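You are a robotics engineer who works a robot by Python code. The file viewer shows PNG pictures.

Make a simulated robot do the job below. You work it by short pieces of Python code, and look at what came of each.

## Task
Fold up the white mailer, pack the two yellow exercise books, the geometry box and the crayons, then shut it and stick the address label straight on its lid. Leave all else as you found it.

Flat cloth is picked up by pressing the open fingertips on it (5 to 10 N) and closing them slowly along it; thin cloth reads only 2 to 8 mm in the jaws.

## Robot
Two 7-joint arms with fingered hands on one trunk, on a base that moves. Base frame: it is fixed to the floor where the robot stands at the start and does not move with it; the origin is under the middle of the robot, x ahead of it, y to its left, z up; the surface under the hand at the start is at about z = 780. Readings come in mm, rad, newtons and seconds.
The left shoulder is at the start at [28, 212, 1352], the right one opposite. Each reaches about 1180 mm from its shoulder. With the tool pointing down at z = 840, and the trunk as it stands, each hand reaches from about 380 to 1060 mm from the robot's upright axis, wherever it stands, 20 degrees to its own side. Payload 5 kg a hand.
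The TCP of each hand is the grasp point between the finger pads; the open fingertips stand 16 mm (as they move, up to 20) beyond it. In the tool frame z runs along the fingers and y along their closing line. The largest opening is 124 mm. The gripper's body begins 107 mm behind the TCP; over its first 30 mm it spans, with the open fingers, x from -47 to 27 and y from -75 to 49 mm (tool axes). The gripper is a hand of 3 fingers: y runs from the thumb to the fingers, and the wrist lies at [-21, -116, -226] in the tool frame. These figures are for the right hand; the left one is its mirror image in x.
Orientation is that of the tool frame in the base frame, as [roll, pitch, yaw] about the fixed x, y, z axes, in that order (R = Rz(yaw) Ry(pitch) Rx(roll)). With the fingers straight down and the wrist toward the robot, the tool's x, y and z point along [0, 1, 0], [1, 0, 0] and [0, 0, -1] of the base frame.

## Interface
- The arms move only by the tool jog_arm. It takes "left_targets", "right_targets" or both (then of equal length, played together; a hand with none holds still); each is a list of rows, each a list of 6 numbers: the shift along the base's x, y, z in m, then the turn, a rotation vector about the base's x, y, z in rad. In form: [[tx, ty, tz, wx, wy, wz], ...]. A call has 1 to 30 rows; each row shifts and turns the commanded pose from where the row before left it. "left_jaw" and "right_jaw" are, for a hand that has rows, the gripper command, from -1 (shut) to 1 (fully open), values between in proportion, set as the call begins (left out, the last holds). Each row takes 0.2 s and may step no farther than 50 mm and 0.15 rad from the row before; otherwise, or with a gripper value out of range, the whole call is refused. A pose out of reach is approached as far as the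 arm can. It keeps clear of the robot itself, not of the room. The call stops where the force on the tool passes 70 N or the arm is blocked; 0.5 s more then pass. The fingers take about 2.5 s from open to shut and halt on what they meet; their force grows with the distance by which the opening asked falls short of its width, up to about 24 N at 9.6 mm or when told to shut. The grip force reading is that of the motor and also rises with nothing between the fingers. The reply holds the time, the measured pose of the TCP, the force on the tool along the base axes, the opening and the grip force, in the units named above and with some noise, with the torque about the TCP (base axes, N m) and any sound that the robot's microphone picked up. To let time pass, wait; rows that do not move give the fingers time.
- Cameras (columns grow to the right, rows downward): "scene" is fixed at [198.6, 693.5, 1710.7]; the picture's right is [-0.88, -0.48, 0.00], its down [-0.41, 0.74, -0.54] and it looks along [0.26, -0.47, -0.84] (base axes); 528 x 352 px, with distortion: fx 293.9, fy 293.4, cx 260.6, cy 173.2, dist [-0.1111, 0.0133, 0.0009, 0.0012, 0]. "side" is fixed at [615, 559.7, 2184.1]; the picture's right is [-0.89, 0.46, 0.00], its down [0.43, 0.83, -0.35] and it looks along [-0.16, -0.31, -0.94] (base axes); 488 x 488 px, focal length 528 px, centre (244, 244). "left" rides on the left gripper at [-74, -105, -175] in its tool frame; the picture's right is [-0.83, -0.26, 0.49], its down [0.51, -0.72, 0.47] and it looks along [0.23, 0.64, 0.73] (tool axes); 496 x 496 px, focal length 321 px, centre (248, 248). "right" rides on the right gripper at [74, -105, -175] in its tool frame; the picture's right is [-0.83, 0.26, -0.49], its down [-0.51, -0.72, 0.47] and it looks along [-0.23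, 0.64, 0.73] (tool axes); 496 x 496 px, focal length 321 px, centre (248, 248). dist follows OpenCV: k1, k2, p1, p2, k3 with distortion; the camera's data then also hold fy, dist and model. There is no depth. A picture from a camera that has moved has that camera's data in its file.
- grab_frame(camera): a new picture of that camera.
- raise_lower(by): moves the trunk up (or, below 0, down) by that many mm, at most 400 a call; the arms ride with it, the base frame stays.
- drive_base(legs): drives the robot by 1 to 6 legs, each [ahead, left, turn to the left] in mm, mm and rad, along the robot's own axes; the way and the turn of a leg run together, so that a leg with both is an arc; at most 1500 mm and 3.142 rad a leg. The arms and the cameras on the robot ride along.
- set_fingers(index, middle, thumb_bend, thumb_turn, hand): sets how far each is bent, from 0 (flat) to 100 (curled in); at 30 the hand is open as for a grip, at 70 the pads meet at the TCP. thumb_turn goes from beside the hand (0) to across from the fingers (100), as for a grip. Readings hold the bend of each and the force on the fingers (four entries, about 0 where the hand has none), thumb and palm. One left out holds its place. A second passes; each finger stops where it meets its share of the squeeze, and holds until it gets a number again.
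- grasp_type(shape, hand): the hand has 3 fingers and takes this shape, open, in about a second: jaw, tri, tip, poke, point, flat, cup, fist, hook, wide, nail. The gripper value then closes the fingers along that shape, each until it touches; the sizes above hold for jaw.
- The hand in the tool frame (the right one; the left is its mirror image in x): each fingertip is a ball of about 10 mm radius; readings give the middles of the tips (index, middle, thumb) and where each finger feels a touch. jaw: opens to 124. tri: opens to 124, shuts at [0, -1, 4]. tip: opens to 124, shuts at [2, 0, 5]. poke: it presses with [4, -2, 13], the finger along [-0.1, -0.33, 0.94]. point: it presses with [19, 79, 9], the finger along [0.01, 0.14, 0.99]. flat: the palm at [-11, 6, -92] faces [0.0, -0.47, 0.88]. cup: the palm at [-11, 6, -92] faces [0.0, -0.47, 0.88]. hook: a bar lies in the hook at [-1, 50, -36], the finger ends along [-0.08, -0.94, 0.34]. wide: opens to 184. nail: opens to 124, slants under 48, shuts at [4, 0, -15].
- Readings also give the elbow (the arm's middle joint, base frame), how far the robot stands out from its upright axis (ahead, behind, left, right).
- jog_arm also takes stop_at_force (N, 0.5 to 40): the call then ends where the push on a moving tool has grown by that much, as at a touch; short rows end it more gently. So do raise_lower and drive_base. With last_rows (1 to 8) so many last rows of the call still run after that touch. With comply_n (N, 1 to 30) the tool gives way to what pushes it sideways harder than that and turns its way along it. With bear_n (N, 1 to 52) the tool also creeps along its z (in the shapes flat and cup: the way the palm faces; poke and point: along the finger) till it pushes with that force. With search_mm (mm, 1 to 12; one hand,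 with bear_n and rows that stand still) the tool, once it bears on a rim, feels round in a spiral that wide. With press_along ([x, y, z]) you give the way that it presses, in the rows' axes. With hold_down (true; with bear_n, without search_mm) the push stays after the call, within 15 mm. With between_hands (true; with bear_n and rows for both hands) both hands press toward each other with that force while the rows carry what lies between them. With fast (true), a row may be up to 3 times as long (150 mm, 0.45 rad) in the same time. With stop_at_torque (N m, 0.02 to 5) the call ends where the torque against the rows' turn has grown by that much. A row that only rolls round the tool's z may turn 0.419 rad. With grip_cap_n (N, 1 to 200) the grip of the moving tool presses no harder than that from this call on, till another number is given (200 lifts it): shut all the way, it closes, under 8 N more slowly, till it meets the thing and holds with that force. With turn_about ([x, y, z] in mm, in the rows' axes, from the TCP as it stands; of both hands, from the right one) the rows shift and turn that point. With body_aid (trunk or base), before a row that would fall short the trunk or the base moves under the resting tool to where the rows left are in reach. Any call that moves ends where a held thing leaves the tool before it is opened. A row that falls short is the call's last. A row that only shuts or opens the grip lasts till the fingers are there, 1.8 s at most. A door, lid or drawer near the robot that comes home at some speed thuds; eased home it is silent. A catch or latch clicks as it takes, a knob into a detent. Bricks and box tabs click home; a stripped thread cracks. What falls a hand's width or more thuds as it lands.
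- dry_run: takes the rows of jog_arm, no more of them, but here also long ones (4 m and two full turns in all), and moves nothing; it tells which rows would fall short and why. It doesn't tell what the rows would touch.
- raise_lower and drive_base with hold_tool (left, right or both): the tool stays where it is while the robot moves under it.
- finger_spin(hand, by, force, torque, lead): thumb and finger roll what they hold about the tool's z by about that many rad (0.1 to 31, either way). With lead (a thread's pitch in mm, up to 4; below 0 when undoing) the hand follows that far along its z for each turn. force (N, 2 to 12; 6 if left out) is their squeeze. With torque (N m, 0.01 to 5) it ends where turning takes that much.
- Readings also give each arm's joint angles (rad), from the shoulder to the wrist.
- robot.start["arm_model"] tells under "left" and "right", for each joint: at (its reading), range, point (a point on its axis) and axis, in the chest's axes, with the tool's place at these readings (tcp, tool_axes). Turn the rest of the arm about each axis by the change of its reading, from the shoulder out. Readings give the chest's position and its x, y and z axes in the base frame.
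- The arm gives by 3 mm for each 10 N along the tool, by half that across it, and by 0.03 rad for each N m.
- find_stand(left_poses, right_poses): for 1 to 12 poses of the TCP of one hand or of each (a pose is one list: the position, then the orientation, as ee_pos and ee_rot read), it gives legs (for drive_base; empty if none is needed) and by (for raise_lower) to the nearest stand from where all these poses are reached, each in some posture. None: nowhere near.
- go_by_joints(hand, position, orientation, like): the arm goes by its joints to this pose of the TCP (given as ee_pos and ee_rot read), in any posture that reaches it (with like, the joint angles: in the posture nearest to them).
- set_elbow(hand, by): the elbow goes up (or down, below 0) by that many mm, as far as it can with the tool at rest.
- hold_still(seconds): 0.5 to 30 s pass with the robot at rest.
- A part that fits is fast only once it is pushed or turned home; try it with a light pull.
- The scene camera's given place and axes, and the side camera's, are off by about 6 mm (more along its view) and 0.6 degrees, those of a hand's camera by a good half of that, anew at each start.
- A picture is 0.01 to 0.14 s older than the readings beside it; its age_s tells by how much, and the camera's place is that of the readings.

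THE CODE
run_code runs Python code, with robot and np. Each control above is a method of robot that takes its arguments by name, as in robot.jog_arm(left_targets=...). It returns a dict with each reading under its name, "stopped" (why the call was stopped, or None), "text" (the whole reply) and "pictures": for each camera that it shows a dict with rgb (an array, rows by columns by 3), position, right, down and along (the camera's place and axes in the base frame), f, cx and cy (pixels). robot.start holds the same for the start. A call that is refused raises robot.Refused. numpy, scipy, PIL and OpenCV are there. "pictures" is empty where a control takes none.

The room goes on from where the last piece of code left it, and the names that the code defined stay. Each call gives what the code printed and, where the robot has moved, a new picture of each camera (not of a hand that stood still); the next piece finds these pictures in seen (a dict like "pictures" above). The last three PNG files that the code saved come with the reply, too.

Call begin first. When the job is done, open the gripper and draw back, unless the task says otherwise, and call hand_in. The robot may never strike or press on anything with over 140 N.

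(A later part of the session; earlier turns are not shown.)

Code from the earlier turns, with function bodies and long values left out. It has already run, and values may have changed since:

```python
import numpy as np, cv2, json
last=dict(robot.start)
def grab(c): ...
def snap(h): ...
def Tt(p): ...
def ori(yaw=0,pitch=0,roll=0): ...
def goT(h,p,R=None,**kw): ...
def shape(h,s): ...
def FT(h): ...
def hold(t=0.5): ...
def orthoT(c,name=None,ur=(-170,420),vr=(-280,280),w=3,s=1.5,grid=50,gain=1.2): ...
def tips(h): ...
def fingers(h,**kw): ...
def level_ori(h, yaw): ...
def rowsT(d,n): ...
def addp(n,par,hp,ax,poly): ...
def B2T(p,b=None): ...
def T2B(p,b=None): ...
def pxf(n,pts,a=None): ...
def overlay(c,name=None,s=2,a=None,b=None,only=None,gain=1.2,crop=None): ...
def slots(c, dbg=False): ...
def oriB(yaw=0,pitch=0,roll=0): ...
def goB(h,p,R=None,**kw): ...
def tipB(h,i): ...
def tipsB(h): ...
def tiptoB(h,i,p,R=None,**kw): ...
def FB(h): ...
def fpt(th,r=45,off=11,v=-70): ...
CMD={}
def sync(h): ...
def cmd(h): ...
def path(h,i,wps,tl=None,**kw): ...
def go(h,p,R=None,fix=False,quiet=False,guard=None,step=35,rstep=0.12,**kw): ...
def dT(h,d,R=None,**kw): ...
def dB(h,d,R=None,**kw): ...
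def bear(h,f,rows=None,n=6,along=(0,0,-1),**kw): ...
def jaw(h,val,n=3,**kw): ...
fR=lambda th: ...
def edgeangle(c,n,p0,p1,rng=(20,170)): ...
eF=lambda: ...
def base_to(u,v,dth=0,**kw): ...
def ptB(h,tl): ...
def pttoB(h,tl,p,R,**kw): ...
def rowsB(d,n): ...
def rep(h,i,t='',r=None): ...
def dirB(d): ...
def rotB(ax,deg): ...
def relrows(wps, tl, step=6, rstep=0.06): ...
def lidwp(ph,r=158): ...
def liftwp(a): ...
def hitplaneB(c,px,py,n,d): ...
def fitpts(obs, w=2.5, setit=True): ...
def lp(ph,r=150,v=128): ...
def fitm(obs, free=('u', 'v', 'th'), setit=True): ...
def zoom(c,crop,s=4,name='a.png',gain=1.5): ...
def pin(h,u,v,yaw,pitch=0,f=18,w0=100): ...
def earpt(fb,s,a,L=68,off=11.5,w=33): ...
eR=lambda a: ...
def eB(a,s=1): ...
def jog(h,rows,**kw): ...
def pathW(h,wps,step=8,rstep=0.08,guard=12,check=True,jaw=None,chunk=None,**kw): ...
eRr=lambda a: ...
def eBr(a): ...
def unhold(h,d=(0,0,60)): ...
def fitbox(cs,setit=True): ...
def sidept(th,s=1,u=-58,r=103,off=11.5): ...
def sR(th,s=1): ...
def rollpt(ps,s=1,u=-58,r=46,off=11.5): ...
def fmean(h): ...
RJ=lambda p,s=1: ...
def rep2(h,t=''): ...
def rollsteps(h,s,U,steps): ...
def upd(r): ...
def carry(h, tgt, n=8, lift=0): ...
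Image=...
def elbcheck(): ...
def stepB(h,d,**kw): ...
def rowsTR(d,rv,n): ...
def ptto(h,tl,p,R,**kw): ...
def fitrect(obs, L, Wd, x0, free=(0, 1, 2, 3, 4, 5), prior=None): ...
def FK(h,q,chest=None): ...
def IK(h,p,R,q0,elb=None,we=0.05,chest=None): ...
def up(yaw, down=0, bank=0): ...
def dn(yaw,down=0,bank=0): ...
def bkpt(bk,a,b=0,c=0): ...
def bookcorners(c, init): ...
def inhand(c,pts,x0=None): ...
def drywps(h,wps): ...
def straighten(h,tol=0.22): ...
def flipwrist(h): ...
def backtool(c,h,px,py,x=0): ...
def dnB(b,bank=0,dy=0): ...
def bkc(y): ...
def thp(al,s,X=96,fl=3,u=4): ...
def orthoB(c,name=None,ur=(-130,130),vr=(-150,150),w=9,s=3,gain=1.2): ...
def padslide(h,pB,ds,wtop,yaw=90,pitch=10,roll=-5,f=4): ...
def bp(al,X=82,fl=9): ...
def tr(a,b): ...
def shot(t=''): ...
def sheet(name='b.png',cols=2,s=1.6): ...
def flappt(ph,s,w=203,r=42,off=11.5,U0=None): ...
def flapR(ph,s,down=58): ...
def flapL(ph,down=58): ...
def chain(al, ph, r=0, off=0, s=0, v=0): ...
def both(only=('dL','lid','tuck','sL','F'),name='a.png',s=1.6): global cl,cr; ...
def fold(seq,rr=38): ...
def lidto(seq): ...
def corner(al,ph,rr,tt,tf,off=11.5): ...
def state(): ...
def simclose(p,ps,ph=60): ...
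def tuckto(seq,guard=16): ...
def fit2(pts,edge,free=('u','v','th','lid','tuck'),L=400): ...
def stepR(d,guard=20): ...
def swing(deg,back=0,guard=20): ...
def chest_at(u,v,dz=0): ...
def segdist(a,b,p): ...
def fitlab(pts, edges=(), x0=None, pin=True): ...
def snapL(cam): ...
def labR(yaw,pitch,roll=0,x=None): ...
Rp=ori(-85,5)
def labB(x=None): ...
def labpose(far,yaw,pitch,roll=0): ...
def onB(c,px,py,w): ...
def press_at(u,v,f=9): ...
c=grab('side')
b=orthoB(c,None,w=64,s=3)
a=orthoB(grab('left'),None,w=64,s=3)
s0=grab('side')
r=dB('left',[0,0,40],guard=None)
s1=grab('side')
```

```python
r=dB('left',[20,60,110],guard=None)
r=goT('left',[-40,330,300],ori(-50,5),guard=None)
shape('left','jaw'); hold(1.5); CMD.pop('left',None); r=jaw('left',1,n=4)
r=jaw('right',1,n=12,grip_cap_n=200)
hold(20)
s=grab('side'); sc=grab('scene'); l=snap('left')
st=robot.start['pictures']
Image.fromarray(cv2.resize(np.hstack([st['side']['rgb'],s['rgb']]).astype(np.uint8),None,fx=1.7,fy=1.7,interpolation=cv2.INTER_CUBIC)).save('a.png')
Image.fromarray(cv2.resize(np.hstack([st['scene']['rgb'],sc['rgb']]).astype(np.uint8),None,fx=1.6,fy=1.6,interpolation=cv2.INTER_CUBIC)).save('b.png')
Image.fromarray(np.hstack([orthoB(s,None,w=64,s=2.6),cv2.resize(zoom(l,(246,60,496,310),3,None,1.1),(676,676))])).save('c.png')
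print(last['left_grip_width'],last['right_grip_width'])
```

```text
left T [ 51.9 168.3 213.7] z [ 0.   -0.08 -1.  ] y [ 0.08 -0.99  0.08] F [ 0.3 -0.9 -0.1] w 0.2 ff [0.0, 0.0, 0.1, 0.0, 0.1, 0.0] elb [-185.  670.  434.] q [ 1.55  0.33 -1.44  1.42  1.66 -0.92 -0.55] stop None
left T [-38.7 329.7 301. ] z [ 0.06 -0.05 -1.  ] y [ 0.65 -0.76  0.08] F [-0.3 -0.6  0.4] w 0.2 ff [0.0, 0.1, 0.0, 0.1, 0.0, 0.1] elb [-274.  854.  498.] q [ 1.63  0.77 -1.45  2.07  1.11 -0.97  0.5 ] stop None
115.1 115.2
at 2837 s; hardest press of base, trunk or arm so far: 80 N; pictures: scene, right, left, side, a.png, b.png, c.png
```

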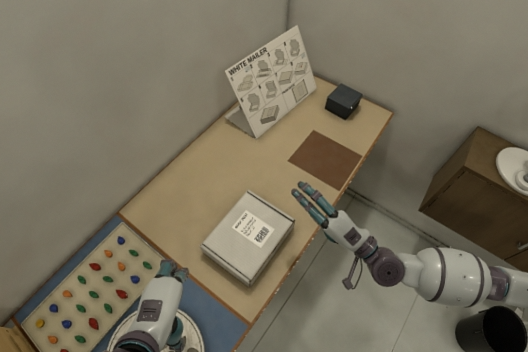

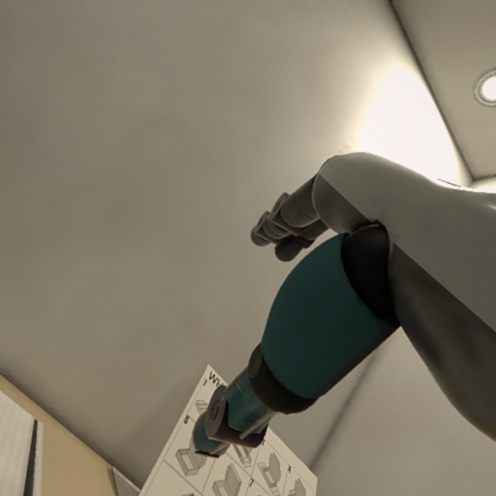

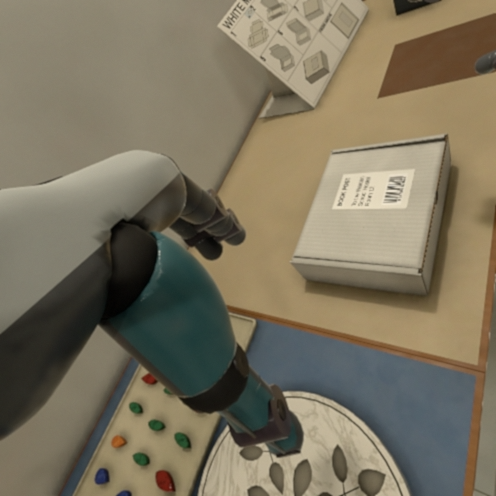

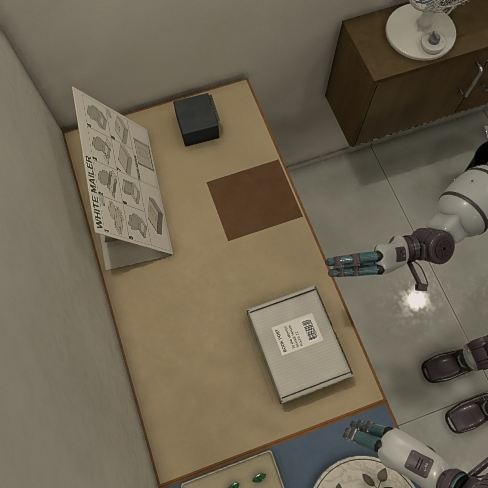

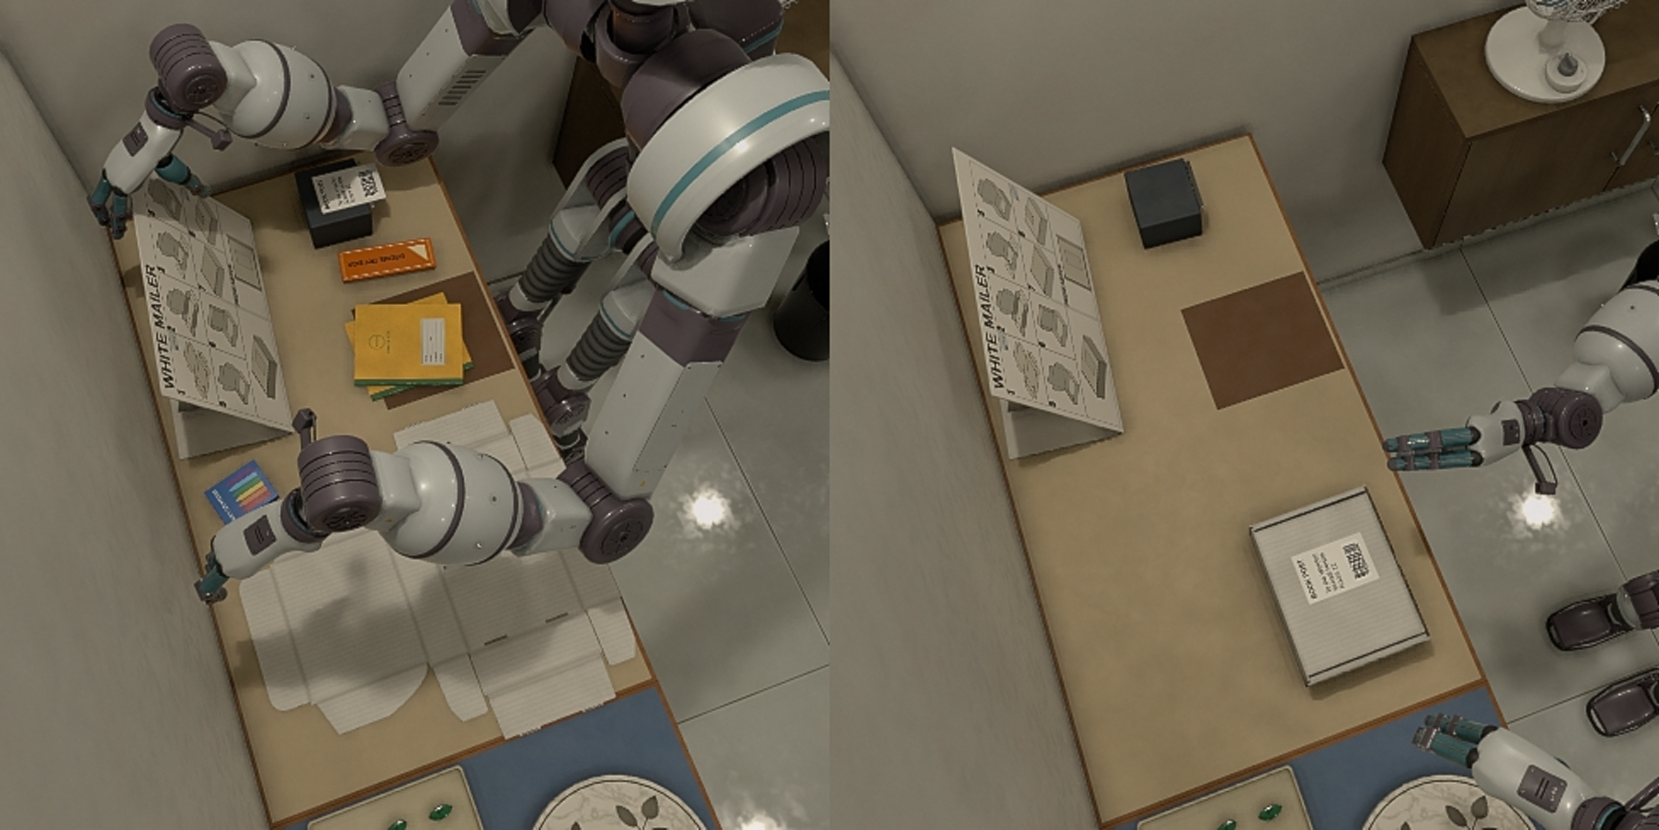

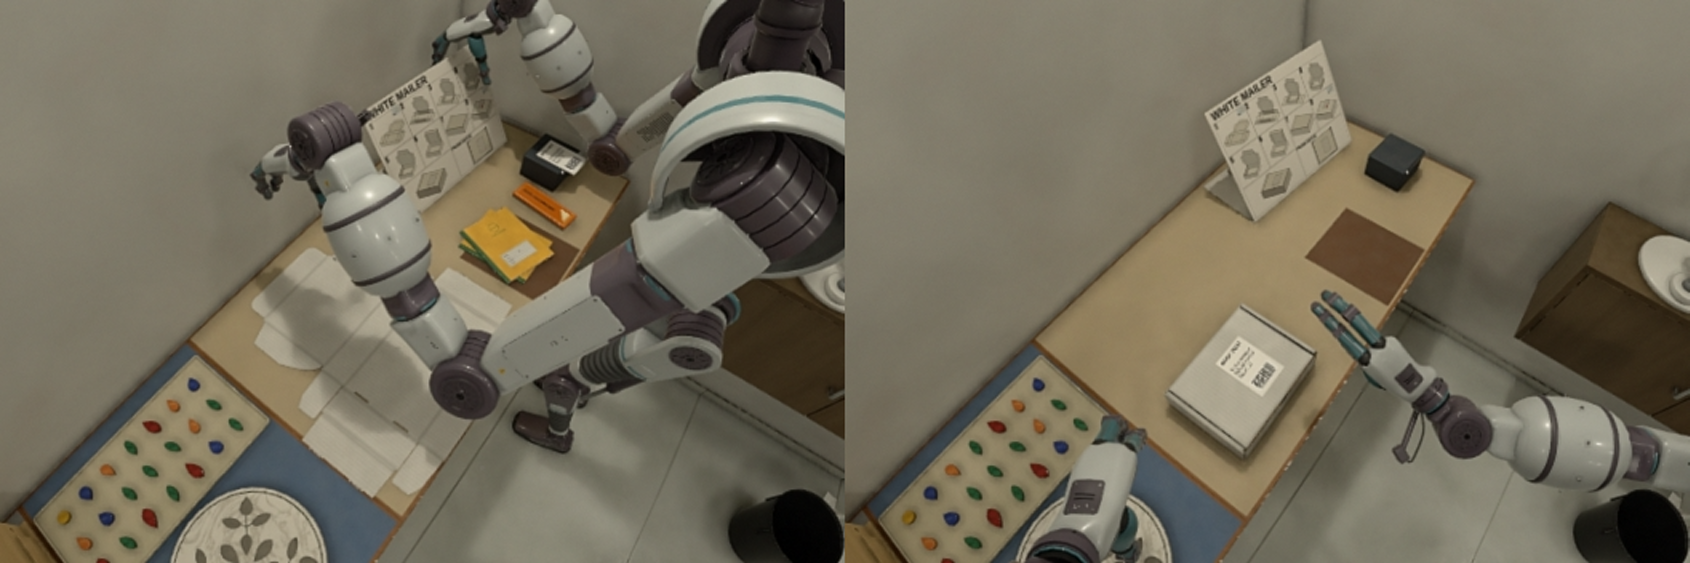

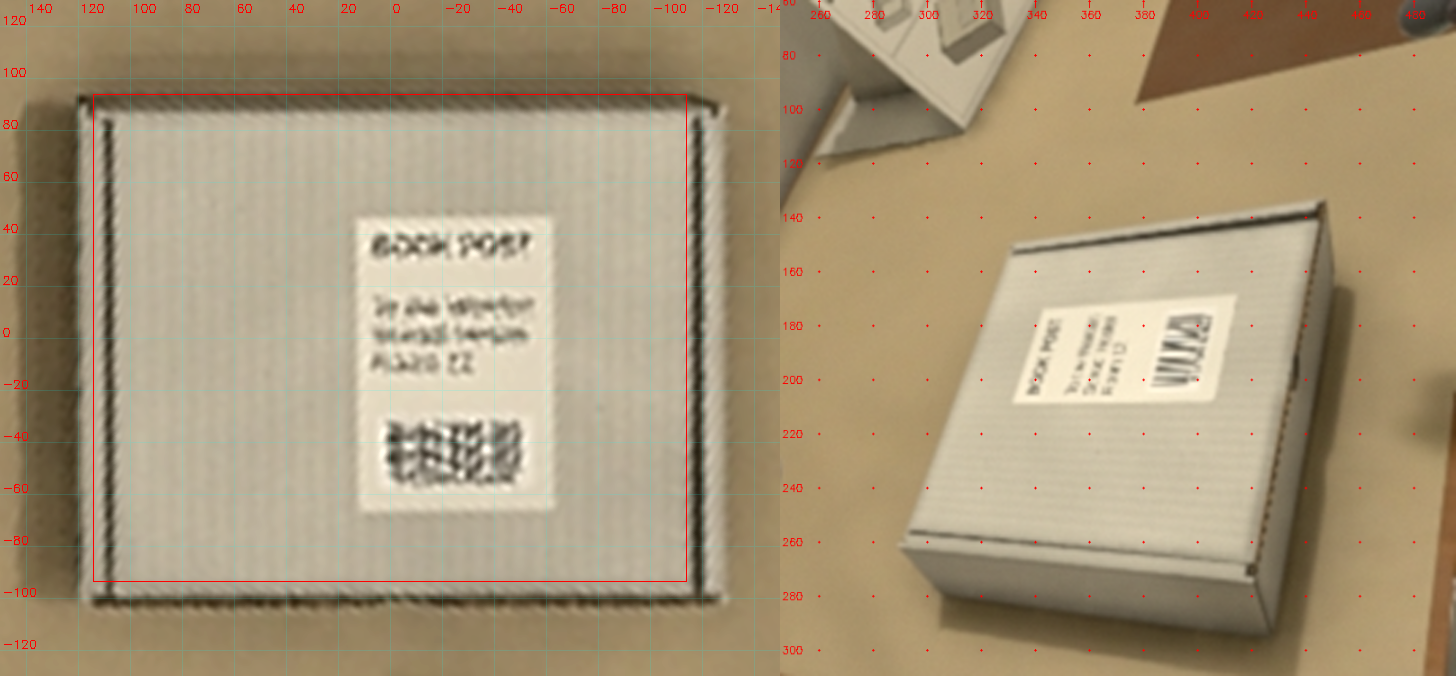

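```python
sync('right'); r=dT('right',[0,-30,120],guard=None); hold(3); print(r['stopped'],last['left_grip_width'],last['right_grip_width'])
```

```text
right T [-109.1  -92.7  352.7] z [ 0.92 -0.28 -0.28] y [0.34 0.22 0.91] F [0.2 0.1 0.3] w 115.5 ff [0.0, 0.1, 0.0, 0.1, 0.0, 0.1] elb [-762. -253.  299.] q [-0.36  0.87  0.24  2.38  1.97  0.61 -1.56] stop None
None 115.1 115.5
at 2844 s; hardest press of base, trunk or arm so far: 80 N; pictures: scene, right, side
```

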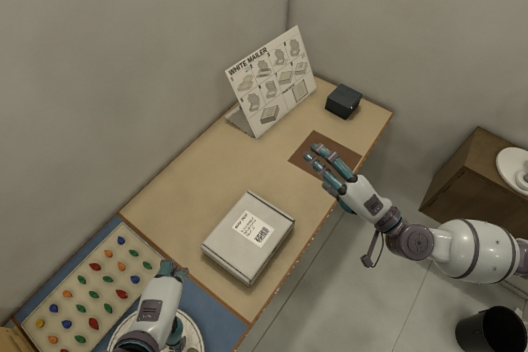

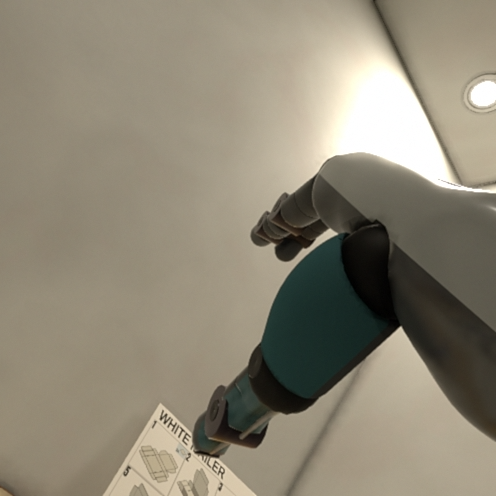

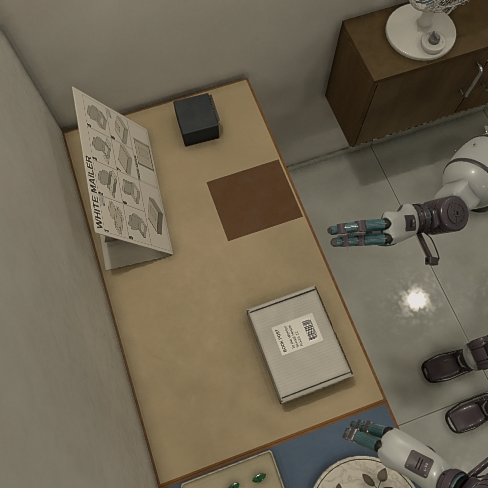

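Request:
hand_in()

```text
Handed in.
```

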